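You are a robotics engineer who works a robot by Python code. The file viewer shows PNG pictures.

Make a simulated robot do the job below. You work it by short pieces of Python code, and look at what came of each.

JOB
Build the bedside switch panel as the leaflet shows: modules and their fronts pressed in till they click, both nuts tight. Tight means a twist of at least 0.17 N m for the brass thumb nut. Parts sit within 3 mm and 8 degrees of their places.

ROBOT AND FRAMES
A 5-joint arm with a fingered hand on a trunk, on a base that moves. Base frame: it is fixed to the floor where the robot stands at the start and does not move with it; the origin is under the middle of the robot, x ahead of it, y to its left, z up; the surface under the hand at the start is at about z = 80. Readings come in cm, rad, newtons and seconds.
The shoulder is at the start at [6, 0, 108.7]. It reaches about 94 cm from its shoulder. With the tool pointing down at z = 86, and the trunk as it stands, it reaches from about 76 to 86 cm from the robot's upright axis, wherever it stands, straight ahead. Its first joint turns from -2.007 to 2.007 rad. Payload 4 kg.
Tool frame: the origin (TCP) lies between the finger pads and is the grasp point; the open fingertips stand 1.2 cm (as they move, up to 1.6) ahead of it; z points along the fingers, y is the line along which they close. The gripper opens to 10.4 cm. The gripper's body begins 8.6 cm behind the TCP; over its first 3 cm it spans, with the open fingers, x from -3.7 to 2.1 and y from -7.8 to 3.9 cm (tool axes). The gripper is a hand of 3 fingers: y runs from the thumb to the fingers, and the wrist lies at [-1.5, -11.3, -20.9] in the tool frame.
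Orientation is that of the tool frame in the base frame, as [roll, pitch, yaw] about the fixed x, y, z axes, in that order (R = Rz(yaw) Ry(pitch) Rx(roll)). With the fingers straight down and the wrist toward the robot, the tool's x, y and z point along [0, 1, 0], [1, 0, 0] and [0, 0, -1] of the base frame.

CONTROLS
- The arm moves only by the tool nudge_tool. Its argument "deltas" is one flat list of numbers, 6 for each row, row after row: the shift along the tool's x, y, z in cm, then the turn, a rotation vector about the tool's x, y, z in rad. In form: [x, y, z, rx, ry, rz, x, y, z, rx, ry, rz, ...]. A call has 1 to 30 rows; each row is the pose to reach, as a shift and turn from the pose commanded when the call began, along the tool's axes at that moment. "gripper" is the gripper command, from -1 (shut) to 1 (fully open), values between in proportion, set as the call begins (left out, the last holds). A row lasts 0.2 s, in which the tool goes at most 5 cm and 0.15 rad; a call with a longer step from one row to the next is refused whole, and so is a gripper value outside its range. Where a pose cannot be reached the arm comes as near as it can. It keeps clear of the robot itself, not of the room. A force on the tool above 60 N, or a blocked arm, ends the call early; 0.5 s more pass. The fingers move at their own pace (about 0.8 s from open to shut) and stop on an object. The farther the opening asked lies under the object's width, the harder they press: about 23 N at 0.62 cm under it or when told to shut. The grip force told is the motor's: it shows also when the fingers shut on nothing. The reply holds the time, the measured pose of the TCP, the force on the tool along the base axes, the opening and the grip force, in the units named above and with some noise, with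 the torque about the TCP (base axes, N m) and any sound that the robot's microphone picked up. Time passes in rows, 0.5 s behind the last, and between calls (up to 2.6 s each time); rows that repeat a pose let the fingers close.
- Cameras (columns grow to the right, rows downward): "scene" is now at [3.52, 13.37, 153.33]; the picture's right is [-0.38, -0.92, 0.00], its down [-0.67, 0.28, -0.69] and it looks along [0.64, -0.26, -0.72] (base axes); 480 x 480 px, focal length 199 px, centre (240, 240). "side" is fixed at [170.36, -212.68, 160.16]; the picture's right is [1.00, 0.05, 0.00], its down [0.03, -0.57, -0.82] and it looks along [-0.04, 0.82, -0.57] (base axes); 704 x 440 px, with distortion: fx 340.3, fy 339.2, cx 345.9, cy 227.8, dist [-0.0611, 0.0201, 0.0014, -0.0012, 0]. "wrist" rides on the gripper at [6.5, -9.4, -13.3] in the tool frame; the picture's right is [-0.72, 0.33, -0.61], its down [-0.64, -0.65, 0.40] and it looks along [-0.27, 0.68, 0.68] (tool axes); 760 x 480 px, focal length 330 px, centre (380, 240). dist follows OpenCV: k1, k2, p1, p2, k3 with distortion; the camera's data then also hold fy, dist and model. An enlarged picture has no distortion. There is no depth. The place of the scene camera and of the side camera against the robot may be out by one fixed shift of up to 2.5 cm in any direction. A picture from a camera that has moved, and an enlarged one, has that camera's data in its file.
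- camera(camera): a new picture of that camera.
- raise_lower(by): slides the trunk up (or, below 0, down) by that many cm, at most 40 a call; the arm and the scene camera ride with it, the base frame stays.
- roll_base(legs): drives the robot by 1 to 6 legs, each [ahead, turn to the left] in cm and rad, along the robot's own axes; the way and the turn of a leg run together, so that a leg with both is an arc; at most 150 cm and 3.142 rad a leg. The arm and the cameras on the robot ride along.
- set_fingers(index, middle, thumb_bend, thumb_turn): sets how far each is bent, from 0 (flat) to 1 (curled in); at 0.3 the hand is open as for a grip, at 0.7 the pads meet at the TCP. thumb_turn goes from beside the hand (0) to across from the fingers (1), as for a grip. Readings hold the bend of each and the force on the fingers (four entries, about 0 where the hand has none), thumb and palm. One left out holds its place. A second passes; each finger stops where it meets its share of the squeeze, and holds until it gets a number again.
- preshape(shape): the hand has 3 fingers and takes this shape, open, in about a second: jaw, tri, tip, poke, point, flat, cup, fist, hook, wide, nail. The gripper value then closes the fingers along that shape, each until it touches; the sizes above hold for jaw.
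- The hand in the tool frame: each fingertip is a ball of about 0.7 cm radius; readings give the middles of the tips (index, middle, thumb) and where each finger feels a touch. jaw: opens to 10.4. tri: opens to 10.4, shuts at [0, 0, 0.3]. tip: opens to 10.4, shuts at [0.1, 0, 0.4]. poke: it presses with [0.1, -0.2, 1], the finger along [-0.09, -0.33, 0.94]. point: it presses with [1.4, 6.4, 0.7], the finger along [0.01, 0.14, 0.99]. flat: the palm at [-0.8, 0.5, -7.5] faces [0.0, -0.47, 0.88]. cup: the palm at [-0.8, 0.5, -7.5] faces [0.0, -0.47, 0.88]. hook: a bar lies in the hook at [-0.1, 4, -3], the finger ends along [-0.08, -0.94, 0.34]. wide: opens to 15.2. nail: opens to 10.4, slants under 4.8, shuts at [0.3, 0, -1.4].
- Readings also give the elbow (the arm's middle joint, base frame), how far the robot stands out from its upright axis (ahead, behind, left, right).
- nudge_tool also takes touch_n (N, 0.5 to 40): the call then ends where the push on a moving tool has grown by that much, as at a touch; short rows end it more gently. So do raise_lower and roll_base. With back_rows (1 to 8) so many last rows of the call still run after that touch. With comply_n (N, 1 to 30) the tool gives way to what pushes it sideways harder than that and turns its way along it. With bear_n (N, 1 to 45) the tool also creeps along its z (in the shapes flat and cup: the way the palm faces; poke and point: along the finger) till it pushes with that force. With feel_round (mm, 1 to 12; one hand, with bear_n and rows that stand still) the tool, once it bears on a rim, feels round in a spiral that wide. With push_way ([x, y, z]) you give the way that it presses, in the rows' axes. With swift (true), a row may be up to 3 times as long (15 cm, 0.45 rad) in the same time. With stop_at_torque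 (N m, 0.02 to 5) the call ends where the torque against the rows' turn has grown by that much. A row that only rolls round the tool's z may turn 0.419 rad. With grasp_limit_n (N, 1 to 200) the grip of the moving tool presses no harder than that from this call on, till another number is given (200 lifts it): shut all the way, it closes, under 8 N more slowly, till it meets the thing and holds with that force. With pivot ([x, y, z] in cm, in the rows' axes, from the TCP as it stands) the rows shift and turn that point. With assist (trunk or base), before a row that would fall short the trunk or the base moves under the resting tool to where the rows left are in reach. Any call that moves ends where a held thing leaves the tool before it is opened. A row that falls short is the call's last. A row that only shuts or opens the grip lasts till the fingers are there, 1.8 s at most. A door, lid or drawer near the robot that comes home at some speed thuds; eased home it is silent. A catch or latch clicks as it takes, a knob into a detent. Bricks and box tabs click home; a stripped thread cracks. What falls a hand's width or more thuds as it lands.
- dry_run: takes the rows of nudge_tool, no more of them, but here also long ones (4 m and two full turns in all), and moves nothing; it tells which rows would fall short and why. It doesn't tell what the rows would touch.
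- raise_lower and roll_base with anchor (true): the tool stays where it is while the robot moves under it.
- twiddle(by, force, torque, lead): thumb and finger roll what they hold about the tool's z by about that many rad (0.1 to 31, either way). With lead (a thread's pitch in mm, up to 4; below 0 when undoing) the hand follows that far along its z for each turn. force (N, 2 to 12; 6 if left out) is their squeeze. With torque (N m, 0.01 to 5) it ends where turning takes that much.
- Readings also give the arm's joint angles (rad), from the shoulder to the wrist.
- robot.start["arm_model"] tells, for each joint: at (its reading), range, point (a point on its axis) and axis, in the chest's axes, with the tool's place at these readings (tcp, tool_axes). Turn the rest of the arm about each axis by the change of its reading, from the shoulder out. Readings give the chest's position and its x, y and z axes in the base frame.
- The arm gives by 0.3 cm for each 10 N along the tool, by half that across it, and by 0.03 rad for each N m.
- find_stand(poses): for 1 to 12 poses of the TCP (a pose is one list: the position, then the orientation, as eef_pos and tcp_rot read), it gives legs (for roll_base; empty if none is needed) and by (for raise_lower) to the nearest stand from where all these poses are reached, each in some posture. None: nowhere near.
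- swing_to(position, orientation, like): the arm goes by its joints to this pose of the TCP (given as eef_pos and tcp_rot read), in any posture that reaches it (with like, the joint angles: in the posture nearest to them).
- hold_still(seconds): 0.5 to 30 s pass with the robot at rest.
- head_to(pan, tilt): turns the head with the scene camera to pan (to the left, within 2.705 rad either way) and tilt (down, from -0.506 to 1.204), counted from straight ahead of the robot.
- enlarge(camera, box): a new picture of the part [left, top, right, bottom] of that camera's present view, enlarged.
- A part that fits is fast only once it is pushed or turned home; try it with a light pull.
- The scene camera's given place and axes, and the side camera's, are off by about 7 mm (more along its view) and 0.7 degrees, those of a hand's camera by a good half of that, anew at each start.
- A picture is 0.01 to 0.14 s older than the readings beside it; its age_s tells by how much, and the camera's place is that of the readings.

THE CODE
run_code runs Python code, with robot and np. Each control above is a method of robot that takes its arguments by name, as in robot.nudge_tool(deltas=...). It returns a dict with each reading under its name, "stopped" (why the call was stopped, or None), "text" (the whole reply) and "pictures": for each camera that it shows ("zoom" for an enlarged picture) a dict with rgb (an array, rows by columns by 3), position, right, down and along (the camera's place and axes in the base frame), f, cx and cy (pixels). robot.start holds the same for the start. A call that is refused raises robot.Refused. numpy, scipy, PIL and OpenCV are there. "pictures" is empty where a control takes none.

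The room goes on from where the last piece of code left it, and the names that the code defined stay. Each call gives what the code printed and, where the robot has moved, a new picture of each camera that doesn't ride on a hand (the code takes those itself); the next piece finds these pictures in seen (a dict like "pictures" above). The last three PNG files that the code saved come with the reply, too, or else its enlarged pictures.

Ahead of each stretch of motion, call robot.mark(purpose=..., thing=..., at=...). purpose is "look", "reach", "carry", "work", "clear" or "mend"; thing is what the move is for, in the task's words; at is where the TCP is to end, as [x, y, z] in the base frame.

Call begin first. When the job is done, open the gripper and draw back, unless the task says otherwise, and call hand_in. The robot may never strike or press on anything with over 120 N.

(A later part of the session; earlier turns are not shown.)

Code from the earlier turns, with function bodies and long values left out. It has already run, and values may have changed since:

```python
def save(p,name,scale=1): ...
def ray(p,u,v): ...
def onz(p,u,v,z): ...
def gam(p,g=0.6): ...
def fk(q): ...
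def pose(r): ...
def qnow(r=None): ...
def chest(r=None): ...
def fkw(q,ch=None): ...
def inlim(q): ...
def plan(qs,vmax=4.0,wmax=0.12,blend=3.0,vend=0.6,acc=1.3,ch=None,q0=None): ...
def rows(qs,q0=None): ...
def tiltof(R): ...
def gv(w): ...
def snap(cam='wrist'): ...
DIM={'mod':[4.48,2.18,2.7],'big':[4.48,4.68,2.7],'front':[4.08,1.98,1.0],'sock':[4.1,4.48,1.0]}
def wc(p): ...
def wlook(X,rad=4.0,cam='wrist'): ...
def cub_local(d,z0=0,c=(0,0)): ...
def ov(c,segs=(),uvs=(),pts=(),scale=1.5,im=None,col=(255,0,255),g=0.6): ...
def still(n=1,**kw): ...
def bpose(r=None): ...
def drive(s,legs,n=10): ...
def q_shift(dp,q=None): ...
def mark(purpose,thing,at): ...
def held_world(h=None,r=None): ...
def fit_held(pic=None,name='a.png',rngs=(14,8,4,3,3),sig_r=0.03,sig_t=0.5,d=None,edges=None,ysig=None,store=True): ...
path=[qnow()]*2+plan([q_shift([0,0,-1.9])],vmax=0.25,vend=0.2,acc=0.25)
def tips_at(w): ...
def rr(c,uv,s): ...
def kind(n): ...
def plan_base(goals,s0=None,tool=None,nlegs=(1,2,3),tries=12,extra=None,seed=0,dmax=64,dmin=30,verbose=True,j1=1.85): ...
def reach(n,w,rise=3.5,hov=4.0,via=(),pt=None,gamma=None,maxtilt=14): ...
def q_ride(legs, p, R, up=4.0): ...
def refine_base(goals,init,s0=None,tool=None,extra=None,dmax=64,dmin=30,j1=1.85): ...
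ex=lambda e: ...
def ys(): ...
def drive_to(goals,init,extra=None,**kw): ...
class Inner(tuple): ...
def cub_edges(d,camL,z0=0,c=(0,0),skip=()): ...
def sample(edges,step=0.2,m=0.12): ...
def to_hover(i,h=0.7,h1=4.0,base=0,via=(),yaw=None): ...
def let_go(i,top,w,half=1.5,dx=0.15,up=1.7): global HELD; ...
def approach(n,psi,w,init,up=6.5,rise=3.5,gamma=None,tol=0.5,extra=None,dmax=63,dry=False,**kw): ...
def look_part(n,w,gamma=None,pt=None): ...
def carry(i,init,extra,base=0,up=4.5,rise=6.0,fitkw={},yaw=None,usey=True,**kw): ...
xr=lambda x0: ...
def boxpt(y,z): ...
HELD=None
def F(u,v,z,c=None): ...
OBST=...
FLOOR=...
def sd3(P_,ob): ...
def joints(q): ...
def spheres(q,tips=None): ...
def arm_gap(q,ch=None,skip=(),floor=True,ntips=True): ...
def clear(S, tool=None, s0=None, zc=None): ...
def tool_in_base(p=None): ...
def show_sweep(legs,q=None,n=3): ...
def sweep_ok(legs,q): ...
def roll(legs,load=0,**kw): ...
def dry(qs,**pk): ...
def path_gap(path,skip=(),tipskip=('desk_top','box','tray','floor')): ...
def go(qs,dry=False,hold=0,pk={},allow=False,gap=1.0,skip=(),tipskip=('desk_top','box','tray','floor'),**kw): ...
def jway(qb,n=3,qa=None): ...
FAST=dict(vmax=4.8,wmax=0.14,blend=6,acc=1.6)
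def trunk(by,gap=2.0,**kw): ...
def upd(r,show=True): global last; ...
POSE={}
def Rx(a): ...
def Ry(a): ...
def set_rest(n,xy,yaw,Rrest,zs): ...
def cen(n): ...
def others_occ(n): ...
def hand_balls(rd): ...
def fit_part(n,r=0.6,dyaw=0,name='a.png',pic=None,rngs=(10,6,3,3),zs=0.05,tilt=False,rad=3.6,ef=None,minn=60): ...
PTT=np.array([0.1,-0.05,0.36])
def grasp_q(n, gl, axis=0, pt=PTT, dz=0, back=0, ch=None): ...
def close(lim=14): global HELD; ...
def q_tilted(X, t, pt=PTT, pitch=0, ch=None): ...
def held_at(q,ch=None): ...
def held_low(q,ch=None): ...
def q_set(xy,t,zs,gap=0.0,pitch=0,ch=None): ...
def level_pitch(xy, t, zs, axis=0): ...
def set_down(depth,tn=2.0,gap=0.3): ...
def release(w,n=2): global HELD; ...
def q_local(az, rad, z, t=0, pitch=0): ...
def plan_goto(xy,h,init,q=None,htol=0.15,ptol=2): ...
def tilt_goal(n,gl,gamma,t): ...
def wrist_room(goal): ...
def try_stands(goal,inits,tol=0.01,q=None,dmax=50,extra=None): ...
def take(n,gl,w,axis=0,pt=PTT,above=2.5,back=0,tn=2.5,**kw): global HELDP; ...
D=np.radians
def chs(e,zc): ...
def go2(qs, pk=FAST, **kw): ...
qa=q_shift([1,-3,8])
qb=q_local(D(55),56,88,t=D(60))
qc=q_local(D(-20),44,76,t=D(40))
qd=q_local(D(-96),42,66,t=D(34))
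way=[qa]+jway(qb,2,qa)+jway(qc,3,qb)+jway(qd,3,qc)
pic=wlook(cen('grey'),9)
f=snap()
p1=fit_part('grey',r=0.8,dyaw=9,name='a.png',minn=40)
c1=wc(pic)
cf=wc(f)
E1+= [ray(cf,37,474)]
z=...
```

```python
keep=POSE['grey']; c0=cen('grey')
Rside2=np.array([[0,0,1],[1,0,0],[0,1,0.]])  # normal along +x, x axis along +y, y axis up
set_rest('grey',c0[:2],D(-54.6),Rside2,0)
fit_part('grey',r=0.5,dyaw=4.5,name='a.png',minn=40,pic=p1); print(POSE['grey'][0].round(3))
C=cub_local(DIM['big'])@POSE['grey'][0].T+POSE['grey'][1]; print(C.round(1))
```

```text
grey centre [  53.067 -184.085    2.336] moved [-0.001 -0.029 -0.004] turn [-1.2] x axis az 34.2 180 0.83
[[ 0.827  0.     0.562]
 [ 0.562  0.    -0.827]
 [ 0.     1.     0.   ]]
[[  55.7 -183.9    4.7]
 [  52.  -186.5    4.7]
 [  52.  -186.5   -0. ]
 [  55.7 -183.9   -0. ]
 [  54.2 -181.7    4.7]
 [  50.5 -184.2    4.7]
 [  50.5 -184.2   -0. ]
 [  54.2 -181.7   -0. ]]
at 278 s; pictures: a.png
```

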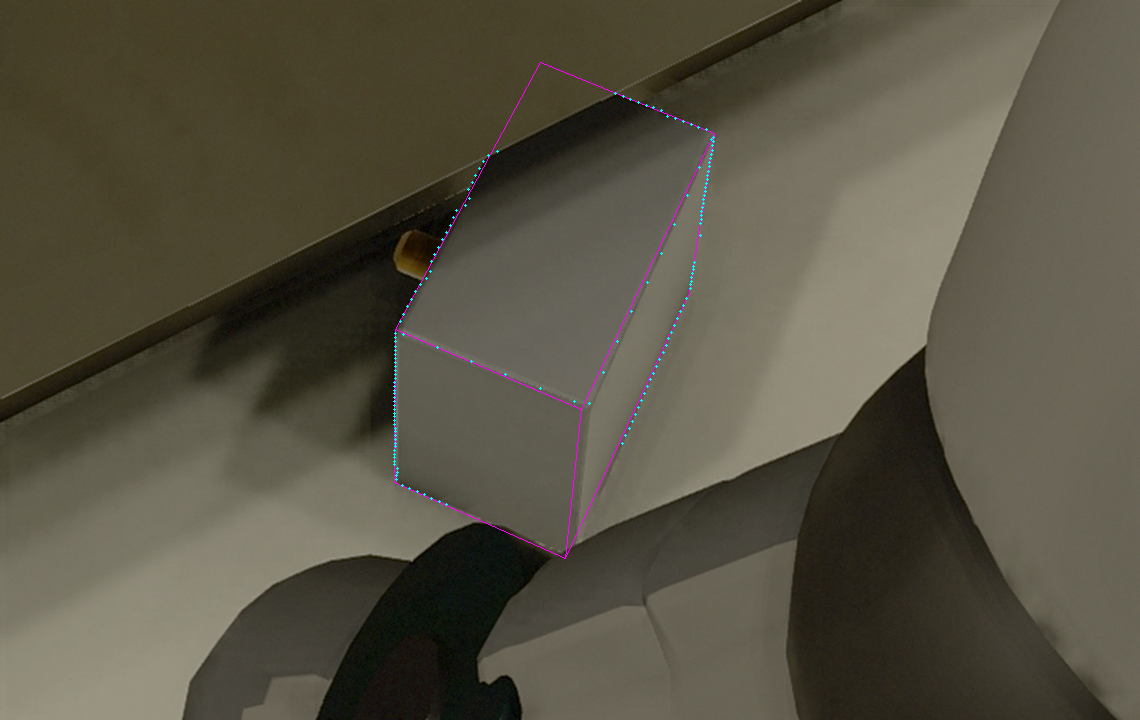

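```python
GL=[0,0.1,0.6]
qb=grasp_q('grey',GL,axis=0); qa=grasp_q('grey',GL,axis=0,back=7); p,R=fkw(qb); print(qb.round(2),p,tiltof(R),arm_gap(qb,ntips=False,skip=('chest','plinth')),arm_gap(qa))
print(dry([qa,qb]))
go([qa],gripper=gv(5.5),pk=dict(FAST,vend=0.5),gap=0.3)
pic=wlook(cen('grey'),6.5); save(gam(pic,0.55),'a.png',1.5); f2=snap(); save(gam(f2,0.6),'b.png',1.5)
```

```text
[ 1.84  1.77  1.4  -0.85  0.79] [  52.45  -183.267    2.691] 31.37286176858237 (0.3, 'own base', 'f3') (-0.7, 'own base', 'wrist')
would fall short: row 6, 7, 8, 9, 10 (row 6: the arm would meet the robot's body; short by 0.6 cm and 0.0 rad; another posture of the arm reaches the last pose; with assist the robot looks for a place from which the rows are in reach)
Traceback (most recent call last):
  File "code113", line 4, in <module>
    go([qa],gripper=gv(5.5),pk=dict(FAST,vend=0.5),gap=0.3)
    ~~^^^^^^^^^^^^^^^^^^^^^^^^^^^^^^^^^^^^^^^^^^^^^^^^^^^^^
  File "code75", line 8, in go
    assert g[0]>gap,('path too close',g); path+=[path[-1]]*hold; assert len(path)<=30,len(path)
           ^^^^^^^^
AssertionError: ('path too close', (-1.6, 'own base', 'wrist'))
at 278 s; pictures: scene, side
```

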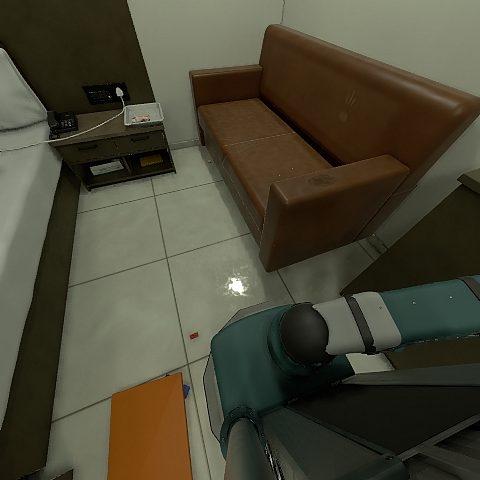

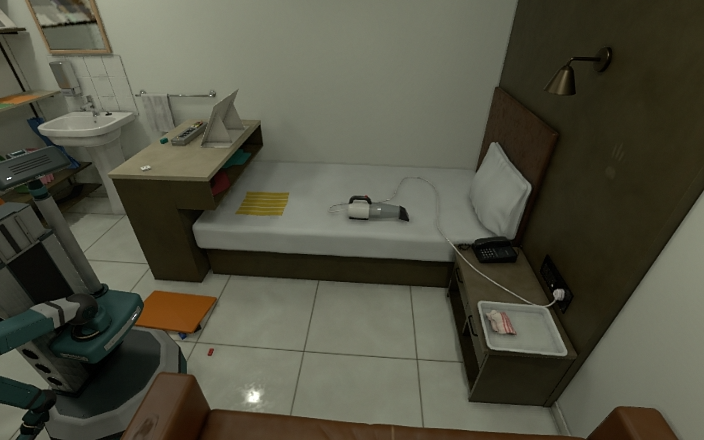

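```python
FLOOR['greenF']=tuple(cen('greenF')[:2]); FLOOR['grey']=tuple(cen('grey')[:2])
GLg=[-1.3,0,0.35]; print(POSE['greenF'][0].round(2))
goal=tilt_goal('greenF',GLg,D(-26.3),D(-39))
legs=try_stands(goal,[[[-15,-0.45]]],tol=0.03,q=qnow(),extra=lambda e:3*abs(e[1]+129))
e=drive(bpose(),legs)[-1]; ch=chs(e,chest()[0][2])
qb=grasp_q('greenF',GLg,axis=1,ch=ch); print(qb.round(2),tiltof(fkw(qb,ch)[1]),arm_gap(qb,ch,ntips=False))
qa=grasp_q('greenF',GLg,axis=1,ch=ch,dz=4); print(arm_gap(qa,ch))
show_sweep(legs)
```

```text
[[-0.44 -0.9  -0.  ]
 [-0.9   0.44  0.  ]
 [ 0.    0.   -1.  ]]
legs [[-16.21, -0.3479]] cost 19 viol 0.000 end [  46.2 -129. ] -26 [(-1.7, 35.4, 42)]
[ 0.72  1.83  1.33 -0.94 -0.96] -40.71055664452485 (2.5, 'floor', 'knI')
(2.6, 'chest', 'index')
  base   61.7 -133.4   -6  tool   58.8 -174.8 (4.6, 'own base', 'thumbbase')
  base   56.4 -132.5  -12  tool   48.7 -173.4 (4.6, 'own base', 'thumbbase')
  base   51.2 -131.1  -19  tool   38.8 -170.7 (4.6, 'own base', 'thumbbase')
  base   46.2 -129.0  -26  tool   29.3 -167.0 (4.6, 'own base', 'thumbbase')
at 278 s; pictures: none, as the robot has not moved
```

```python
mark('mend','green rocker',goal[0])
roll(legs)
qa=grasp_q('greenF',GLg,axis=1,dz=3.2,back=1.5); qv=q_local(D(-62),44,18,t=D(-10))
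print(arm_gap(qv),arm_gap(qa))
go([qv,qa],gripper=gv(3.2),pk=dict(FAST,vend=0.5))
pic=fit_part('greenF',r=0.8,dyaw=3,name='a.png',minn=40); f2=snap(); save(gam(f2,0.6),'b.png',1.5)
```

```text
t279 p[29.49, -166.93, 26.98] F[-0.3, -0.3, 0.8] w6.72 g0
base [  46.23 -128.92] -25.6 planned [  46.2 -129. ] -25.7 read [46.1, -128.98, -0.445]
(4.5, 'chest', 'knM') (3.5, 'chest', 'index')
t284 p[70.18, -179.44, 5.42] F[0.4, 0.4, -0.5] w3.21 g0
greenF centre [  69.228 -181.271    0.545] moved [ 0.13   0.185 -0.002] turn [0.1] x axis az -116.3 157 0.9
at 284 s; pictures: scene, side, a.png, b.png
```

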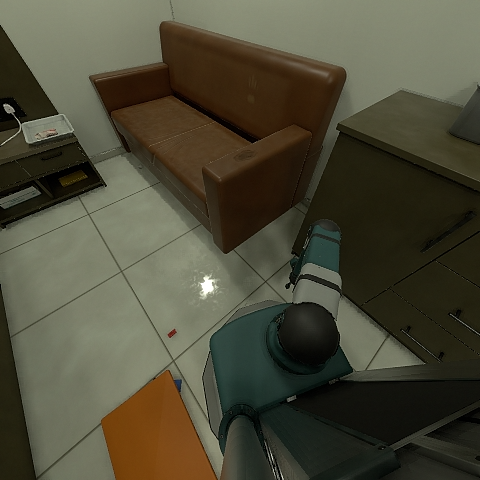

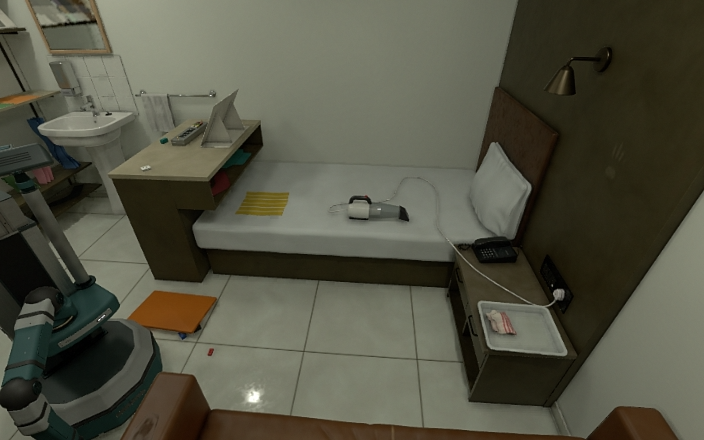

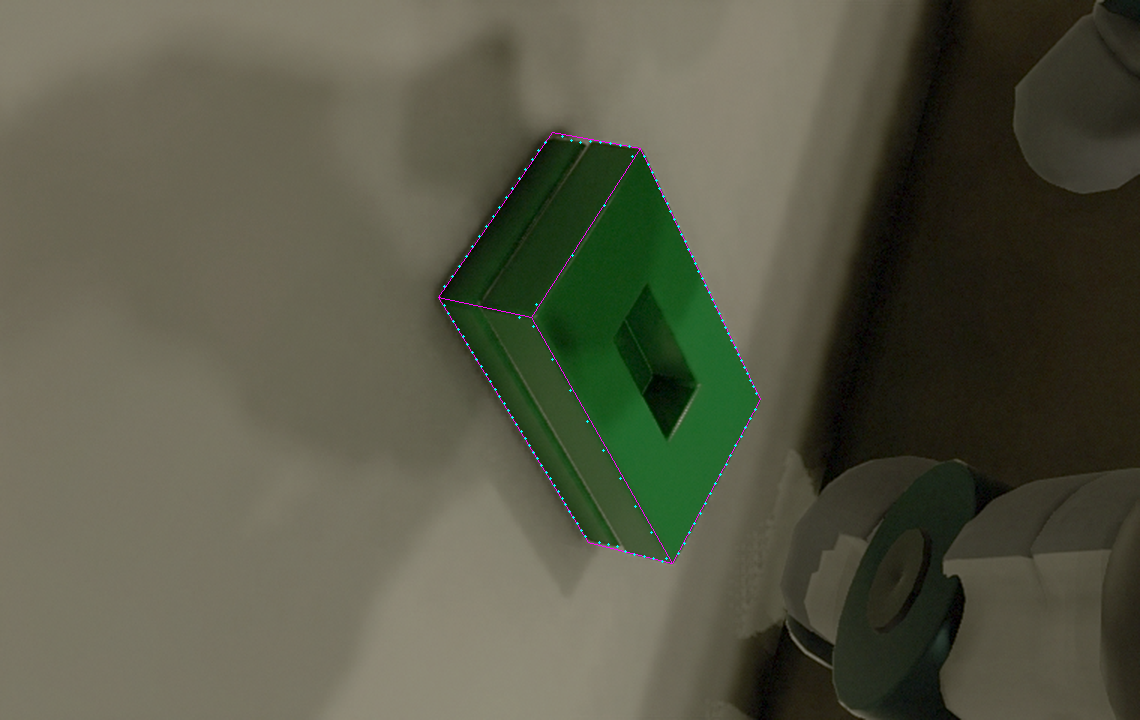

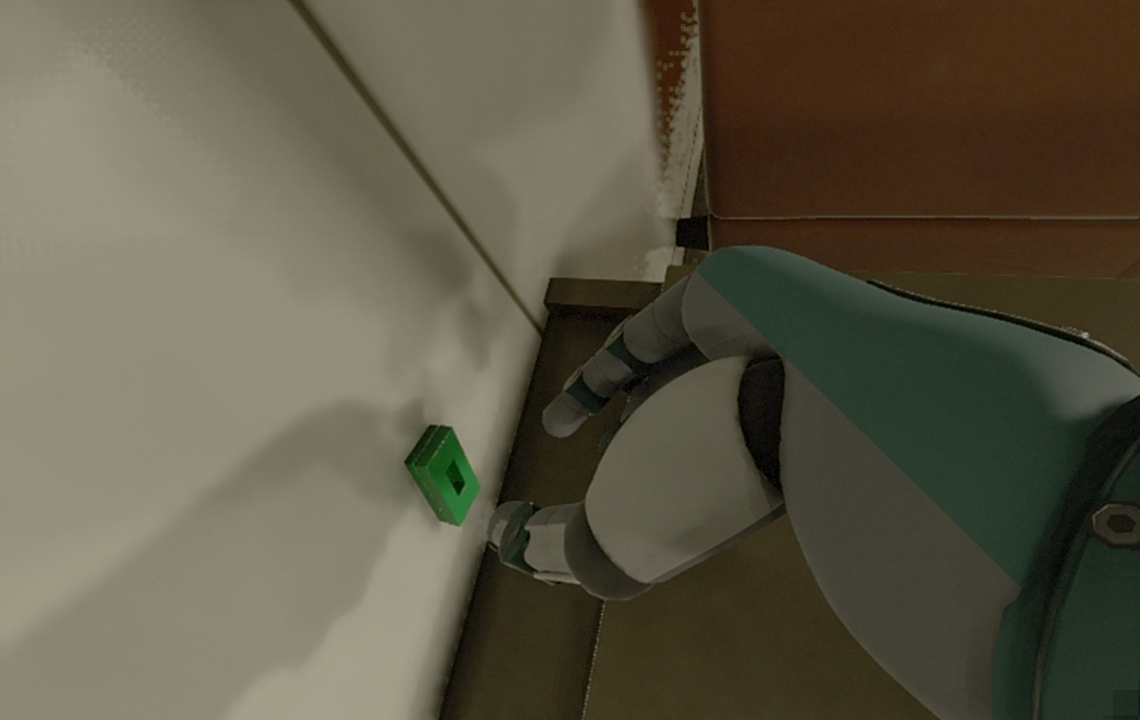

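```python
c2=wc(f2); n1=np.cross(E1[0][1],E1[1][1]); o1=E1[0][0]
for u,v in ((584,715),(603,605)):
    o,d=ray(c2,u/1.5,v/1.5); print('door edge',(o+d*((o1-o)@n1)/(d@n1)).round(2))
print('plinth',onz(c2,441/1.5,715/1.5,0),onz(c2,540/1.5,335/1.5,0))
GLg=[-1.3,0,0.22]
def take(n,gl,w,axis=0,pt=PTT,above=1.6,back=0,tn=2.5,**kw):
    global HELDP
    qa=grasp_q(n,gl,axis,pt,dz=above,back=back); qb=grasp_q(n,gl,axis,pt); p,R=fkw(qb); print('tilt %.1f'%tiltof(R),arm_gap(qb,ntips=False))
    r=go([qa,qb],gripper=gv(w),pk=dict(vmax=1.0,vend=0.12,acc=0.25,blend=1.0),touch_n=tn,**kw); print('   tips',r['fingertips'],'miss',(pose(r)[0]-p).round(2))
    pz=p+[0,0,max(0,pose(r)[0][2]-p[2]) if r['stopped'] or r.get('touch') else 0]; HELDP=dict(n=n,R=R.T@POSE[n][0],t=R.T@(POSE[n][1]-pz))
    return r
take('greenF',GLg,3.0,axis=1)
def close(lim=14,n=3):
    global HELD
    r=still(n,gripper=-1,grasp_limit_n=lim)
    if r['grasp_force']<3: r=still(2,gripper=-1)
    HELD=dict(HELDP); print('   forces',r['finger forces'],r['fingertips']); return r
close(14)
```

```text
door edge [  62.08 -184.59    7.16]
door edge [  65.84 -184.72    7.09]
plinth [  59.261 -187.631   -0.   ] [  78.461 -187.544    0.   ]
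tilt -40.6 (2.6, 'floor', 'knI')
t287 p[69.88, -179.94, 1.18] F[-1.0, -0.3, 0.4] w2.91 g0 touch: [None, None, [0.44, -2.71, 1.22]] stopped: stopped in row 8: the force on the tool changed by as much as was asked; the commanded pose now lies on the ro
   tips [[0.06, 2.1, 0.42], [-0.92, -0.41, -4.72], [-0.01, -2.4, 0.25]] miss [-0.04  0.05  0.02]
t288 p[69.92, -179.82, 1.22] F[-0.4, 0.07, 0.27] w1.36 g14 touch: [[-0.04, 1.14, 0.39], None, [0.02, -0.91, 0.26]]
   forces [13.3, 0.0, 0.1, 0.1, 13.3, 0.0] [[0.0, 1.51, 0.3], [-0.91, -0.29, -5.33], [-0.02, -1.43, 0.38]]
at 288 s; pictures: scene, side
```

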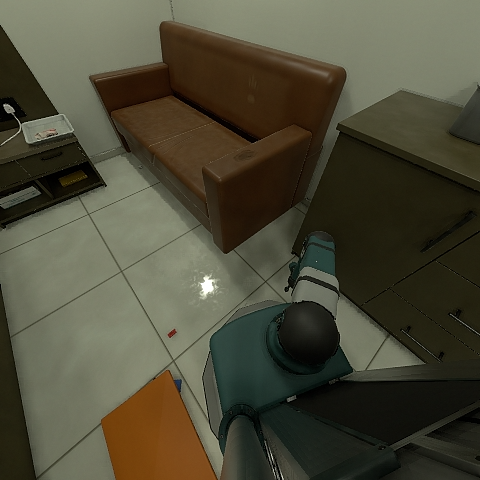

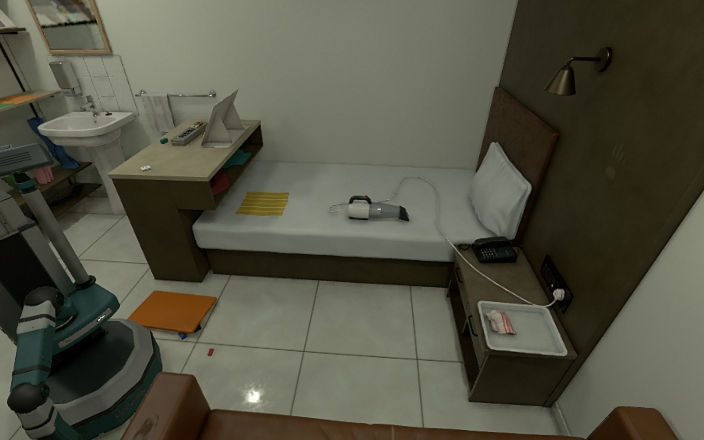

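```python
OBST['chest']=([(-56,-232),(84,-236),(83.5,-185.2),(-55,-181.4)],7.0,105); OBST['plinth']=([(-55,-230),(82,-234),(82,-187.4),(-54,-183.8)],0,7.5)
OBST['handles']=([(-50,-185),(38,-186),(38,-180),(-50,-177.5)],15,100)
POSE.pop('greenF'); FLOOR.pop('greenF')
mark('mend','green rocker',[43.5,-45.5,83])
qa=q_shift([0,1,7]); q1=q_local(D(-15),50,30,t=D(0)); qm=q_local(D(45),66,57,t=D(82))
way=[qa,q1]+jway(qm,2,q1)
r=go([qa],gap=0.0,pk=dict(vmax=3.0,acc=0.7,vend=2.0))
pic,Rh,th=fit_held(ysig=ys(),sig_r=0.1); print(Rh.round(2))
go(way[1:],dry=True,pk=FAST)
```

```text
t290 p[70.01, -178.73, 8.06] F[0.2, -0.3, -0.5] w1.35 g14 touch: [[-0.03, 1.13, 0.41], None, [0.01, -0.92, 0.33]]
held: grip pt [-0.845  0.109  1.525] change [-0.152  0.159  0.093] [ 0.362 -0.816 -0.45 ] 76 0.87
[[-0.77 -0.01  0.64]
 [ 0.   -1.   -0.01]
 [ 0.64 -0.01  0.77]]
24 (0.2, 'sofa', 'knM') every row is in reach
at 290 s; pictures: scene, side, a.png
```

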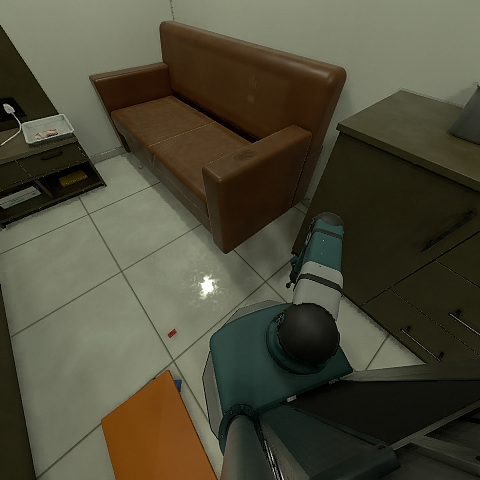

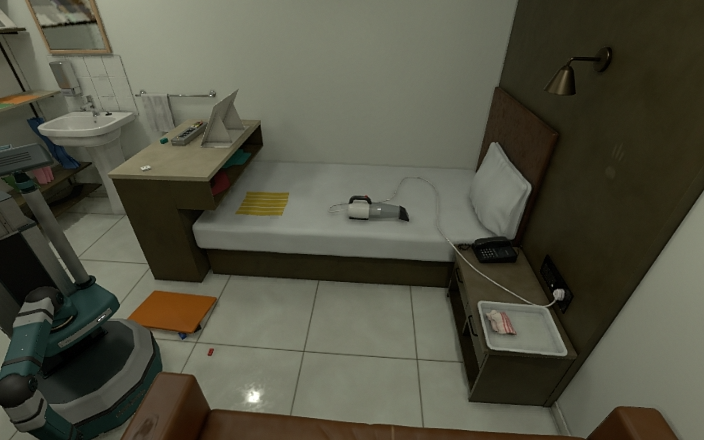

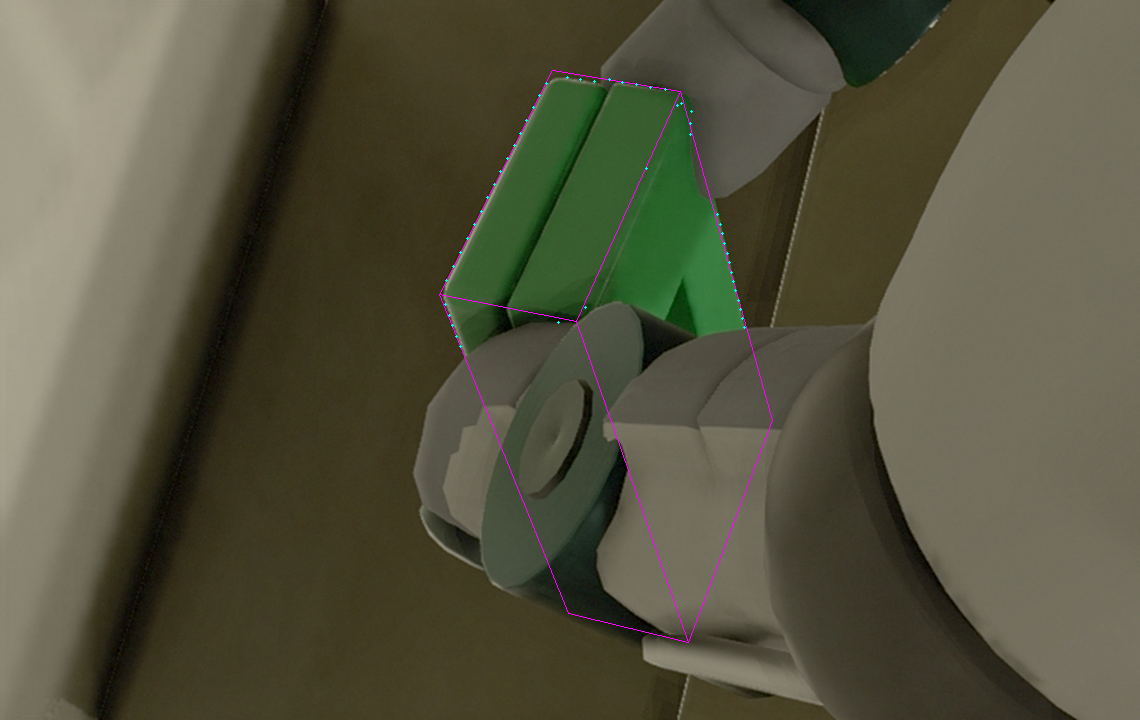

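```python
q1=q_local(D(6),44,37,t=D(10)); qm=q_local(D(70),66,58,t=D(80))
way=jway(q1,2)+jway(qm,3,q1)
go(way,dry=True,pk=FAST)
legs=plan_goto([60.5,-130.5],D(-4),[[0,0.3],[14,0.05]],htol=0.04,ptol=0.5,q=qnow()) 
```

```text
28 (5.2, 'chest', 'index') every row is in reach
legs [[1.83, 0.3175], [12.06, 0.0202]] viol -0.255 end [  60.  -130.8] -6
at 290 s; pictures: scene, side
```

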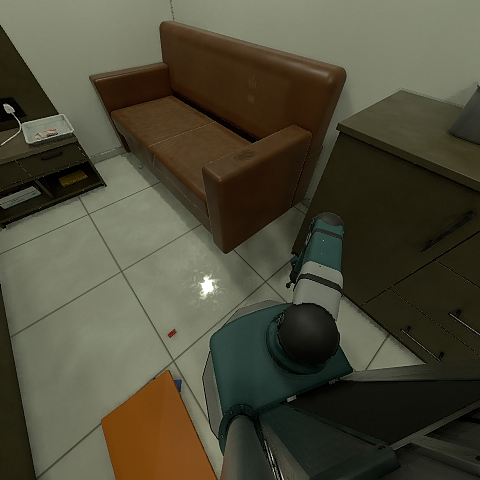

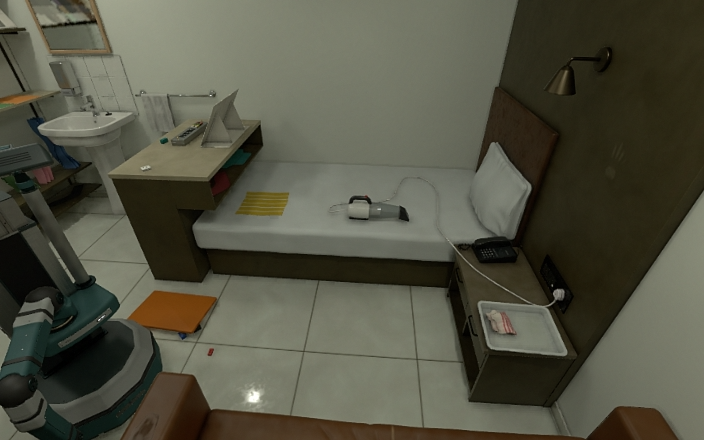

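```python
FLOOR['blue']=(73.8,-96.5)
legs=[[1.5,0.33],[12.6,0.03]]; e=drive(bpose(),legs)[-1]; print(e)
for zc in (65.7,75,85):
    ch=chs(e,zc)
    for gp in (6,0):
        try:
            q=q_set([44,-45.5],D(82),80,gap=gp,ch=ch); p,R=fkw(q,ch); Rw,tw=held_at(q,ch)
            print(zc,gp,q.round(2),inlim(q),p.round(1),'handdir %.0f'%np.degrees(np.arctan2(R[1,2],R[0,2])),'nz %.2f'%Rw[2,2],arm_gap(q,ch))
            qq=q_local(D(0),55,30); print('    ',robot.dry_run(deltas=rows(jway(qq,3)+jway(q,12,qq)))['text'].split('\n')[0][:200])
        except AssertionError as ex_: print(zc,gp,'no')
```

```text
[  60.226 -130.503   -0.088]
65.7 6 [-1.87  0.95  0.5   0.23  1.49] True [ 44.3 -45.7  89.1] handdir 139 nz 0.53 (6.5, 'desk_top', 'palm0')
     every row is in reach
65.7 0 [-1.87  0.9   0.77  0.02  1.49] True [ 44.3 -45.7  83.1] handdir 139 nz 0.53 (0.6, 'desk_top', 'palmR')
     every row is in reach
75 6 [-1.87  0.9   0.85 -0.07  1.49] True [ 44.3 -45.7  89.1] handdir 139 nz 0.53 (6.5, 'desk_top', 'palm0')
     every row is in reach
75 0 [-1.87  0.94  0.95 -0.21  1.49] True [ 44.3 -45.7  83.1] handdir 139 nz 0.53 (0.6, 'desk_top', 'palmR')
     every row is in reach
85 6 [-1.87  0.98  0.98 -0.28  1.49] True [ 44.3 -45.7  89.1] handdir 139 nz 0.53 (6.5, 'desk_top', 'palm0')
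     every row is in reach
85 0 [-1.87  1.07  1.   -0.39  1.49] True [ 44.3 -45.7  83.1] handdir 139 nz 0.53 (0.6, 'desk_top', 'palmR')
     every row is in reach
at 290 s; pictures: scene, side
```

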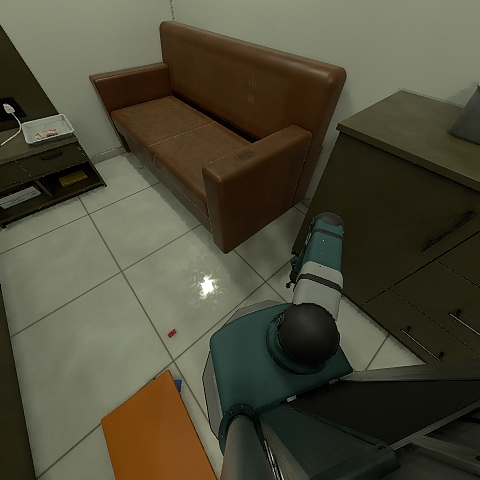

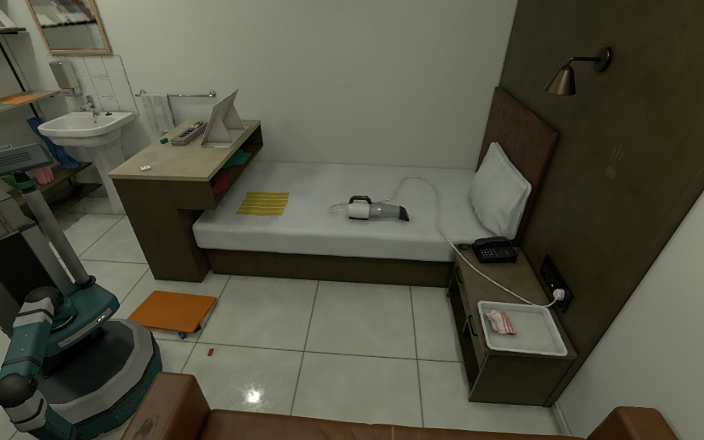

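```python
qm=q_local(D(62),62,66,t=D(72)); way=jway(q1,2)+jway(qm,3,q1)
assert sweep_ok(legs,qm)
go2(way); roll(legs)
OBST['staged']=([(47.5,-49.5),(54,-49.5),(54,-43),(47.5,-43)],80,81.1)
qv=q_local(D(88),76,91,t=D(82)); qh=q_set([43.5,-45.3],D(82),80,gap=5); ql=q_set([43.5,-45.3],D(82),80,gap=1.2); print(qv.round(2),qh.round(2),ql.round(2))
go2(jway(qv,2)+jway(qh,2,qv)+[ql],pk=dict(FAST,blend=3,vend=0.4),gap=0.3)
pic=snap(); c=dict(wc(pic)); c['rgb']=pic['rgb']
E=[np.array([x,-52.2-(x-30.8)*2.4/60.2,80]) for x in np.arange(34,75,2)]
ov(c,list(zip(E[:-1],E[1:])),pts=[np.r_[held_world()[1][:2],80],cen('socketF')],g=1.0).save('a.png')
```

```text
t296 p[101.52, -95.05, 65.85] F[0.2, 0.0, 0.5] w1.31 g13 touch: [[0.04, 1.13, 0.39], None, [0.03, -0.87, 0.33]]
t299 p[100.03, -79.51, 66.18] F[1.2, 0.4, -0.6] w1.35 g14 touch: [[-0.02, 1.08, 0.34], None, [-0.05, -0.91, 0.27]]
base [  60.16 -130.56] -5.0 planned [  60.14 -130.52] -5.0 read [59.95, -130.78, -0.09]
[-1.48  0.4   1.37 -0.09  1.49] [-1.87  0.96  0.52  0.21  1.49] [-1.87  0.92  0.69  0.07  1.49]
t303 p[43.82, -45.54, 84.01] F[-0.3, -0.4, 0.0] w1.43 g14 touch: [[0.08, 1.0, 0.34], None, [0.02, -0.97, 0.35]]
at 303 s; pictures: scene, side, a.png
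```

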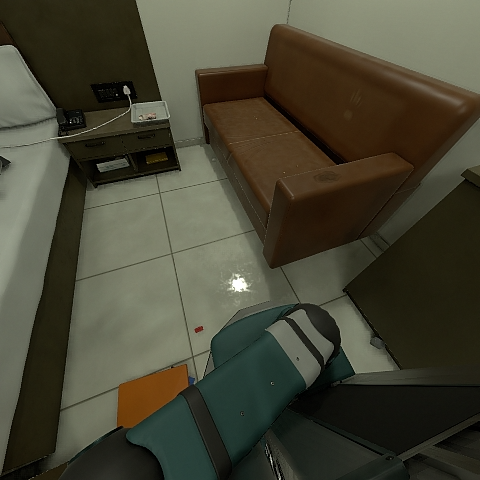

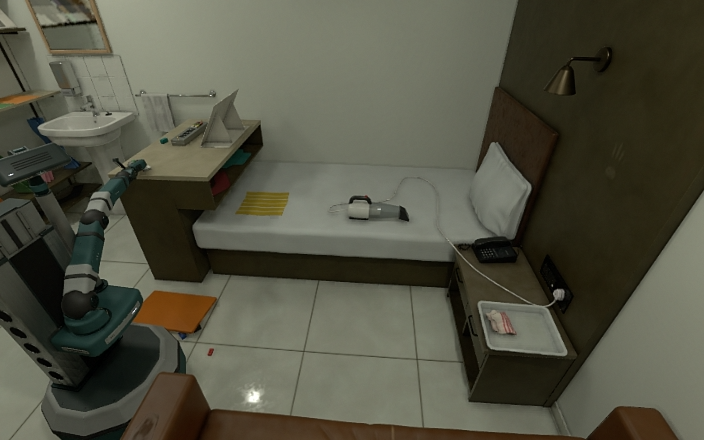

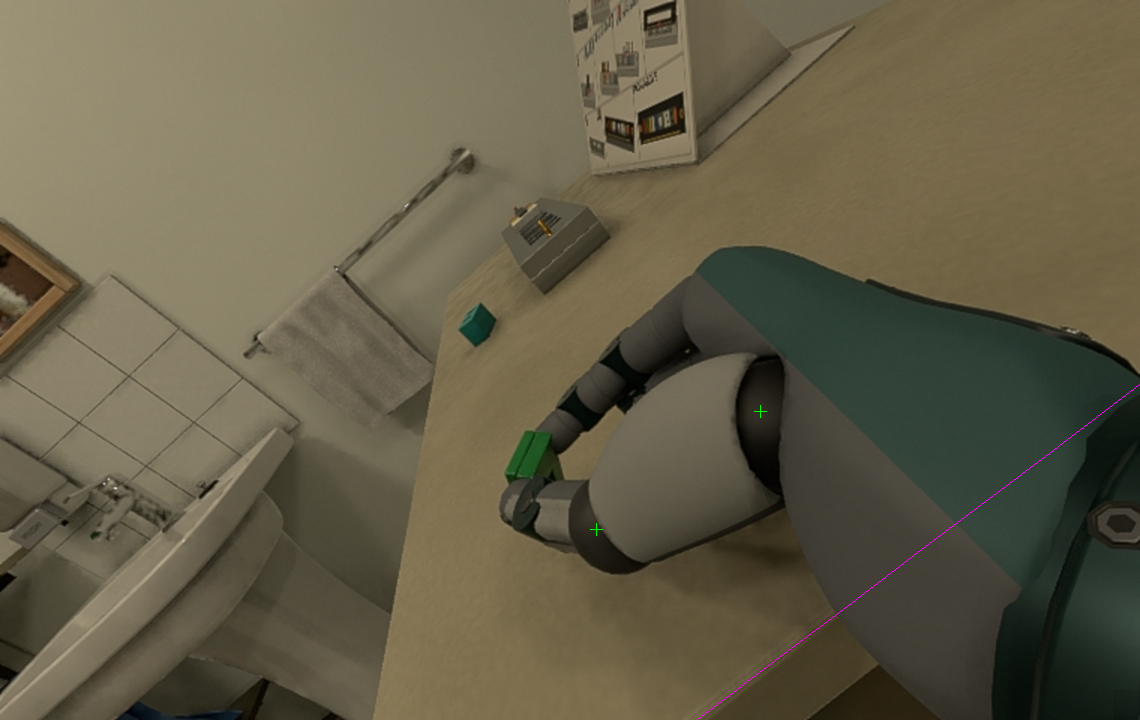

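```python
R_,t_=POSE['socketF']; C=cub_local(DIM['sock'])@R_.T+t_; print(C.round(1))
OBST['staged']=([tuple(v) for v in C[[4,5,1,0],:2]],80,81.05)
for xy in ([43.5,-45.3],[41.5,-44.5],[40.5,-44],[40,-45.5]):
    for t in (82,78):
        q=q_set(xy,D(t),80,gap=0.0); print(xy,t,q.round(2),fkw(q)[0].round(1),'nz %.2f'%held_at(q)[0][2,2],arm_gap(q,ntips=False),arm_gap(q,ntips=False,skip=('staged',)))
z=wlook(cen('socketF')+[-3,0,2],10,'side'); save(gam(z,0.7),'a.png',1.5)
```

```text
[[ 53.6 -46.1  81. ]
 [ 50.6 -43.4  81. ]
 [ 47.6 -46.7  81. ]
 [ 50.6 -49.4  81. ]
 [ 53.6 -46.1  80. ]
 [ 50.6 -43.4  80. ]
 [ 47.6 -46.7  80. ]
 [ 50.6 -49.4  80. ]]
code26:5: RuntimeWarning: invalid value encountered in divide
  t=np.clip((D*E).sum(2)/(E*E).sum(1),0,1); d=np.linalg.norm(D-t[...,None]*E,axis=2).min(1)
[43.5, -45.3] 82 [-1.87  0.92  0.72  0.04  1.49] [ 43.8 -45.5  83.1] nz 0.53 (0.6, 'desk_top', 'palmR') (0.6, 'desk_top', 'palmR')
[43.5, -45.3] 78 [-1.87  0.93  0.65  0.16  1.44] [ 43.8 -45.5  83.2] nz 0.47 (1.2, 'desk_top', 'knM') (1.2, 'desk_top', 'knM')
[41.5, -44.5] 82 [-1.89  1.01  0.55  0.12  1.49] [ 41.8 -44.7  83.1] nz 0.53 (0.6, 'desk_top', 'palm1') (0.6, 'desk_top', 'palm1')
[41.5, -44.5] 78 [-1.89  1.05  0.42  0.26  1.44] [ 41.8 -44.7  83.2] nz 0.47 (1.2, 'desk_top', 'knM') (1.2, 'desk_top', 'knM')
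[40.5, -44] 82 [-1.9   1.1   0.38  0.2   1.49] [ 40.8 -44.2  83.1] nz 0.53 (0.5, 'desk_top', 'palm1') (0.5, 'desk_top', 'palm1')
Traceback (most recent call last):
  File "code121", line 5, in <module>
    q=q_set(xy,D(t),80,gap=0.0); print(xy,t,q.round(2),fkw(q)[0].round(1),'nz %.2f'%held_at(q)[0][2,2],arm_gap(q,ntips=False),arm_gap(q,ntips=False,skip=('staged',)))
  File "code79", line 13, in q_set
    q=q_tilted(np.r_[xy,zs+3],t,pitch=pitch,ch=ch); dz=held_low(q,ch)-zs-gap; return q_tilted(np.r_[xy,zs+3-dz],t,pitch=pitch,ch=ch)
  File "code79", line 7, in q_tilted
    q0=qguess(X,ch); q0[4]=t*1.1; q0[3]-=abs(t)*0.5; s=least_squares(f,q0); assert np.linalg.norm(s.fun)<0.02,s.fun; return s.x
                                                                                   ^^^^^^^^^^^^^^^^^^^^^^^^^^
AssertionError: [ 0.069 -0.236 -0.074  0.038  0.073]
at 303 s; pictures: none, as the robot has not moved
```

```python
OBST['staged']=([tuple(v) for v in C[:4,:2]],80,81.05)
qs=q_set([42.3,-45],D(78),80,gap=0.7); qe=q_set([42.3,-45],D(78),80,gap=0.05); print(qs.round(2),arm_gap(qs,ntips=False),arm_gap(qe,ntips=False))
r=go([qs,qe],touch_n=1.5,gap=0.0,pk=dict(vmax=0.8,vend=0.15,acc=0.25,blend=0.3))
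print(held_low(qnow()))
r=release(4.2,3); print(r.get('heard'),r['fingertips'])
pic=wlook(np.array([43,-45.5,81]),6); save(pic,'a.png')
```

```text
[-1.88  0.99  0.52  0.22  1.44] (0.8, 'staged', 'knM') (0.2, 'staged', 'knM')
t304 p[42.68, -45.29, 83.3] F[0.0, -0.1, -0.1] w1.43 g14 touch: [[-0.09, 1.0, 0.41], None, [0.03, -1.05, 0.31]]
80.10221722333712
t306 p[42.69, -45.29, 83.31] F[0.07, 0.17, -0.21] w4.11 g0
None [[0.02, 2.81, 0.34], [-0.79, -0.44, -4.78], [0.0, -2.98, 0.29]]
at 306 s; pictures: scene, side, a.png
```

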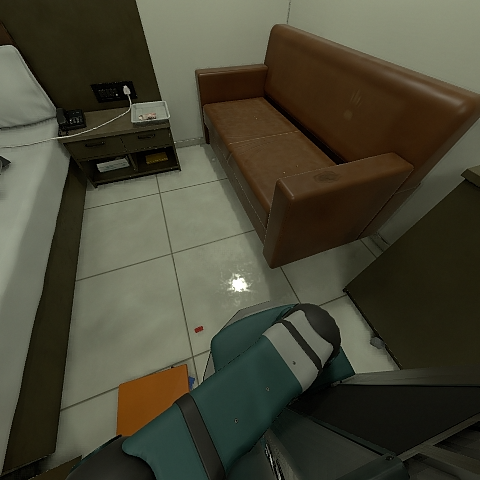

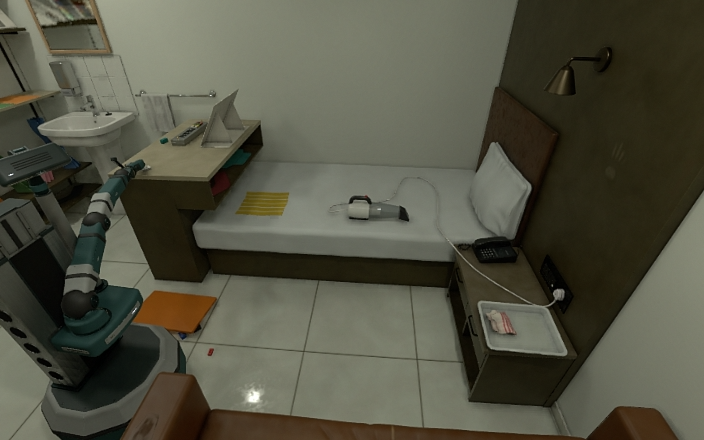

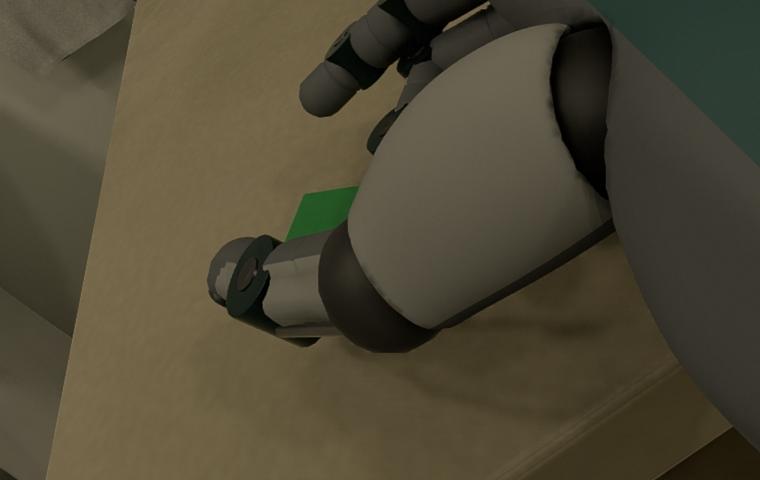

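```python
set_rest('greenF',(43,-45.6),D(-41),np.eye(3),80)
GL=[0,0.0,0.6]
qb=grasp_q('grey',GL,axis=0); qp=grasp_q('grey',GL,axis=0,back=7); p,R=fkw(qb); print(qb.round(2),p,tiltof(R),arm_gap(qb,ntips=False,skip=('chest','plinth')),arm_gap(qb,ntips=False),arm_gap(qp))
qa=q_shift([2,-3,6]); q1=q_local(D(65),62,76,t=D(60)); q2=q_local(D(-24),36,45,t=D(38)); q3=q_local(D(-85),43,24,t=D(35))
way=[qa]+jway(q1,2,qa)+jway(q2,3,q1)+jway(q3,3,q2)+[qp]
path=plan(way,**FAST); print(len(path),path_gap(path[1:]))
print(robot.dry_run(deltas=rows(path[:28]))['text'].split('\n')[0]); print(robot.dry_run(deltas=rows([q1,q2]+path[-18:]+[qb],))['text'].split('\n')[0])
```

```text
[ 1.81  1.8   1.32 -0.84  0.86] [  52.442 -183.254    2.574] 34.906342571388016 (1.4, 'own base', 'f3') (-0.9, 'chest', 'knI') (0.7, 'own base', 'wrist')
Traceback (most recent call last):
  File "code123", line 6, in <module>
    path=plan(way,**FAST); print(len(path),path_gap(path[1:]))
  File "code16", line 56, in plan
    q,e=ik_p(k[:3],k[3],k[4],qq[-1],ch); assert e<0.05,('unreachable',k,e); assert inlim(q),('limit',q); qq.append(q)
                                                                                   ~~~~~^^^
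AssertionError: ('limit', array([-0.024,  0.237,  2.557, -0.634,  1.024]))
at 306 s; pictures: none, as the robot has not moved
```

```python
def polar_way(K,step=18):
    # K: rows of (az deg, radius, z, tilt deg); postures along a smooth way round the shoulder
    K=np.array(K,float); out=[]
    for a_,b_ in zip(K[:-1],K[1:]):
        n=max(1,int(np.ceil(abs(b_[0]-a_[0])/step)))
        for s in np.linspace(0,1,n+1)[1:]:
            k=a_+(b_-a_)*s; out.append(q_local(D(k[0]),k[1],k[2],t=D(k[3])))
    return out
def polar(q=None):
    q=qnow() if q is None else q; p,R=fk(q); p=p+R@PTT
    return [np.degrees(np.arctan2(p[1],p[0]-6)),np.hypot(p[0]-6,p[1]),p[2]+chest()[0][2],np.degrees(np.arctan2(R[2,0],-R[2,2]))]
print(np.round(polar(qa),1),np.round(polar(qp),1))
way=[qa]+polar_way([polar(qa),[80,72,86,70],[20,50,60,45],[-25,38,42,38],[-70,42,27,35],[-92,45,18,35]])+[qp]
path=plan(way,**FAST); print(len(path),path_gap(path[2:-5]),path_gap(path[-5:]))
print(robot.dry_run(deltas=rows(path[:28]))['text'].split('\n')[0])
qq=path[len(path)//2]
```

```text
[109.7  85.9  89.4  77.8] [-102.7   51.4    8.1   30.3]
Traceback (most recent call last):
  File "code124", line 14, in <module>
    path=plan(way,**FAST); print(len(path),path_gap(path[2:-5]),path_gap(path[-5:]))
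  File "code16", line 56, in plan
    q,e=ik_p(k[:3],k[3],k[4],qq[-1],ch); assert e<0.05,('unreachable',k,e); assert inlim(q),('limit',q); qq.append(q)
                                                                                   ~~~~~^^^
AssertionError: ('limit', array([-0.018,  0.115,  2.562, -0.48 ,  0.994]))
at 306 s; pictures: none, as the robot has not moved
```

```python
way=[qa]+polar_way([polar(qa),[80,72,86,70],[30,56,55,45],[0,45,36,36],[-25,39,30,33],[-70,42,25,33],[-92,46,17,33]])+[qp]
path=plan(way,**FAST); print(len(path),path_gap(path[2:-5]),path_gap(path[-5:]))
print(robot.dry_run(deltas=rows(path[:28]))['text'].split('\n')[0])
print([ (round(q[2],2)) for q in path[20:]])
```

```text
52 (-0.0, 'own base', 'flange') (-1.8, 'own base', 'wrist')
would fall short: row 3, 4, 5, 6, 7, 8, 9, 10, 11, 12, 13, 14, 15, 16, 17, 18, 19, 20, 21, 22, 23, 24, 25, 26, 27, 28 (row 3: the arm would meet the robot's body; short by 3.7 cm and 0.035 rad; another posture of the arm reaches the last pose; with assist the robot looks for a place from which the rows are in reach)
[np.float64(2.09), np.float64(2.14), np.float64(2.19), np.float64(2.22), np.float64(2.26), np.float64(2.3), np.float64(2.34), np.float64(2.38), np.float64(2.41), np.float64(2.43), np.float64(2.45), np.float64(2.46), np.float64(2.47), np.float64(2.49), np.float64(2.5), np.float64(2.51), np.float64(2.5), np.float64(2.48), np.float64(2.45), np.float64(2.42), np.float64(2.4), np.float64(2.37), np.float64(2.34), np.float64(2.29), np.float64(2.22), np.float64(2.14), np.float64(2.07), np.float64(1.96), np.float64(1.83), np.float64(1.71), np.float64(1.64), np.float64(1.62)]
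at 306 s; pictures: scene, side
```

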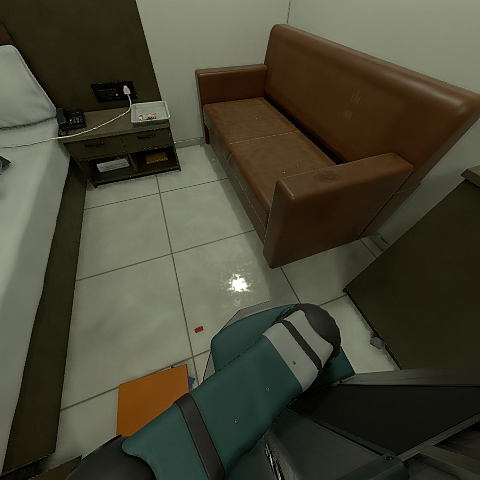

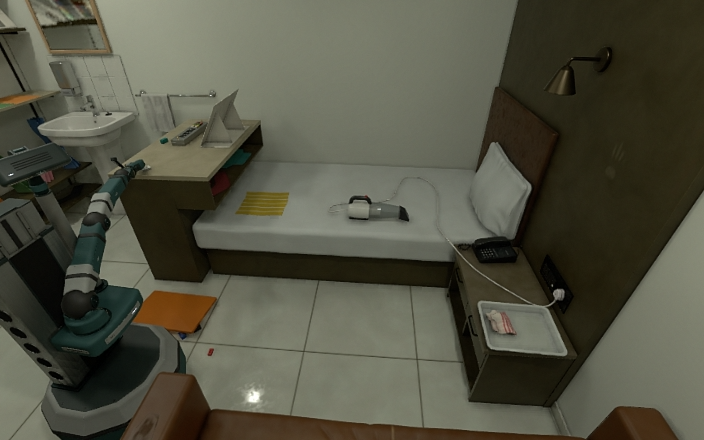

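```python
qa=q_shift([0.5,-0.3,4.2])
way=[qa]+polar_way([polar(qa),[88,77,89,76],[65,66,80,65],[30,56,55,45],[0,45,36,36],[-25,39,31,33],[-70,45,28,31],[-95,49,20,30]])+[qp]
path=plan(way,**FAST); print(len(path),path_gap(path[2:-5]),path_gap(path[-5:]))
print(robot.dry_run(deltas=rows(path[:28]))['text'].split('\n')[0])
print(path_gap(path[2:-5],skip=()), min((arm_gap(q,floor=False)[0],i) for i,q in enumerate(path)), [arm_gap(q) for q in path[-14::2]])
```

```text
53 (2.6, 'chest', 'knI') (-0.1, 'own base', 'wrist')
every row is in reach
(2.6, 'chest', 'knI') (-0.1, 49) [(8.4, 'own base', 'palm1'), (8.0, 'own base', 'palm0'), (6.3, 'chest', 'knI'), (3.6, 'chest', 'knI'), (2.6, 'chest', 'knI'), (-0.1, 'own base', 'wrist'), (0.6, 'own base', 'wrist')]
at 306 s; pictures: scene, side
```

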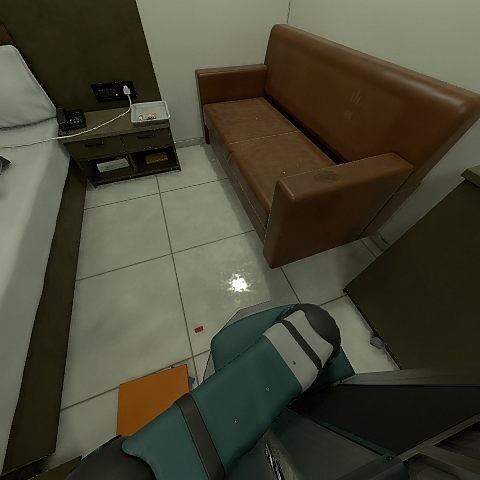

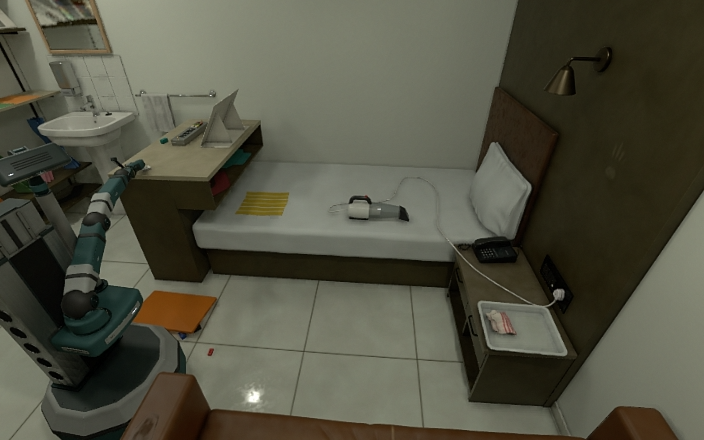

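```python
mark('mend','grey module',fkw(qb)[0])
go(path[1:26:3],pk=dict(FAST,blend=1.5),gap=0.1,gripper=gv(5.5))
way2=path[28:-6:3]+[qp]
go(way2,pk=dict(FAST,blend=2,vend=0.4),gap=-0.6)
pic=fit_part('grey',r=0.5,dyaw=3,name='a.png',minn=30); f2=snap(); save(gam(f2,0.55),'b.png',1.5)
```

```text
t312 p[116.42, -110.45, 53.61] F[-0.2, -0.7, -0.5] w5.37 g0
t318 p[50.39, -180.11, 8.59] F[-0.1, 0.1, 0.9] w5.37 g0
grey centre [  53.241 -183.905    2.49 ] moved [0.174 0.179 0.155] turn [0.3] x axis az 34.5 229 0.8
at 318 s; pictures: scene, side, a.png, b.png
```

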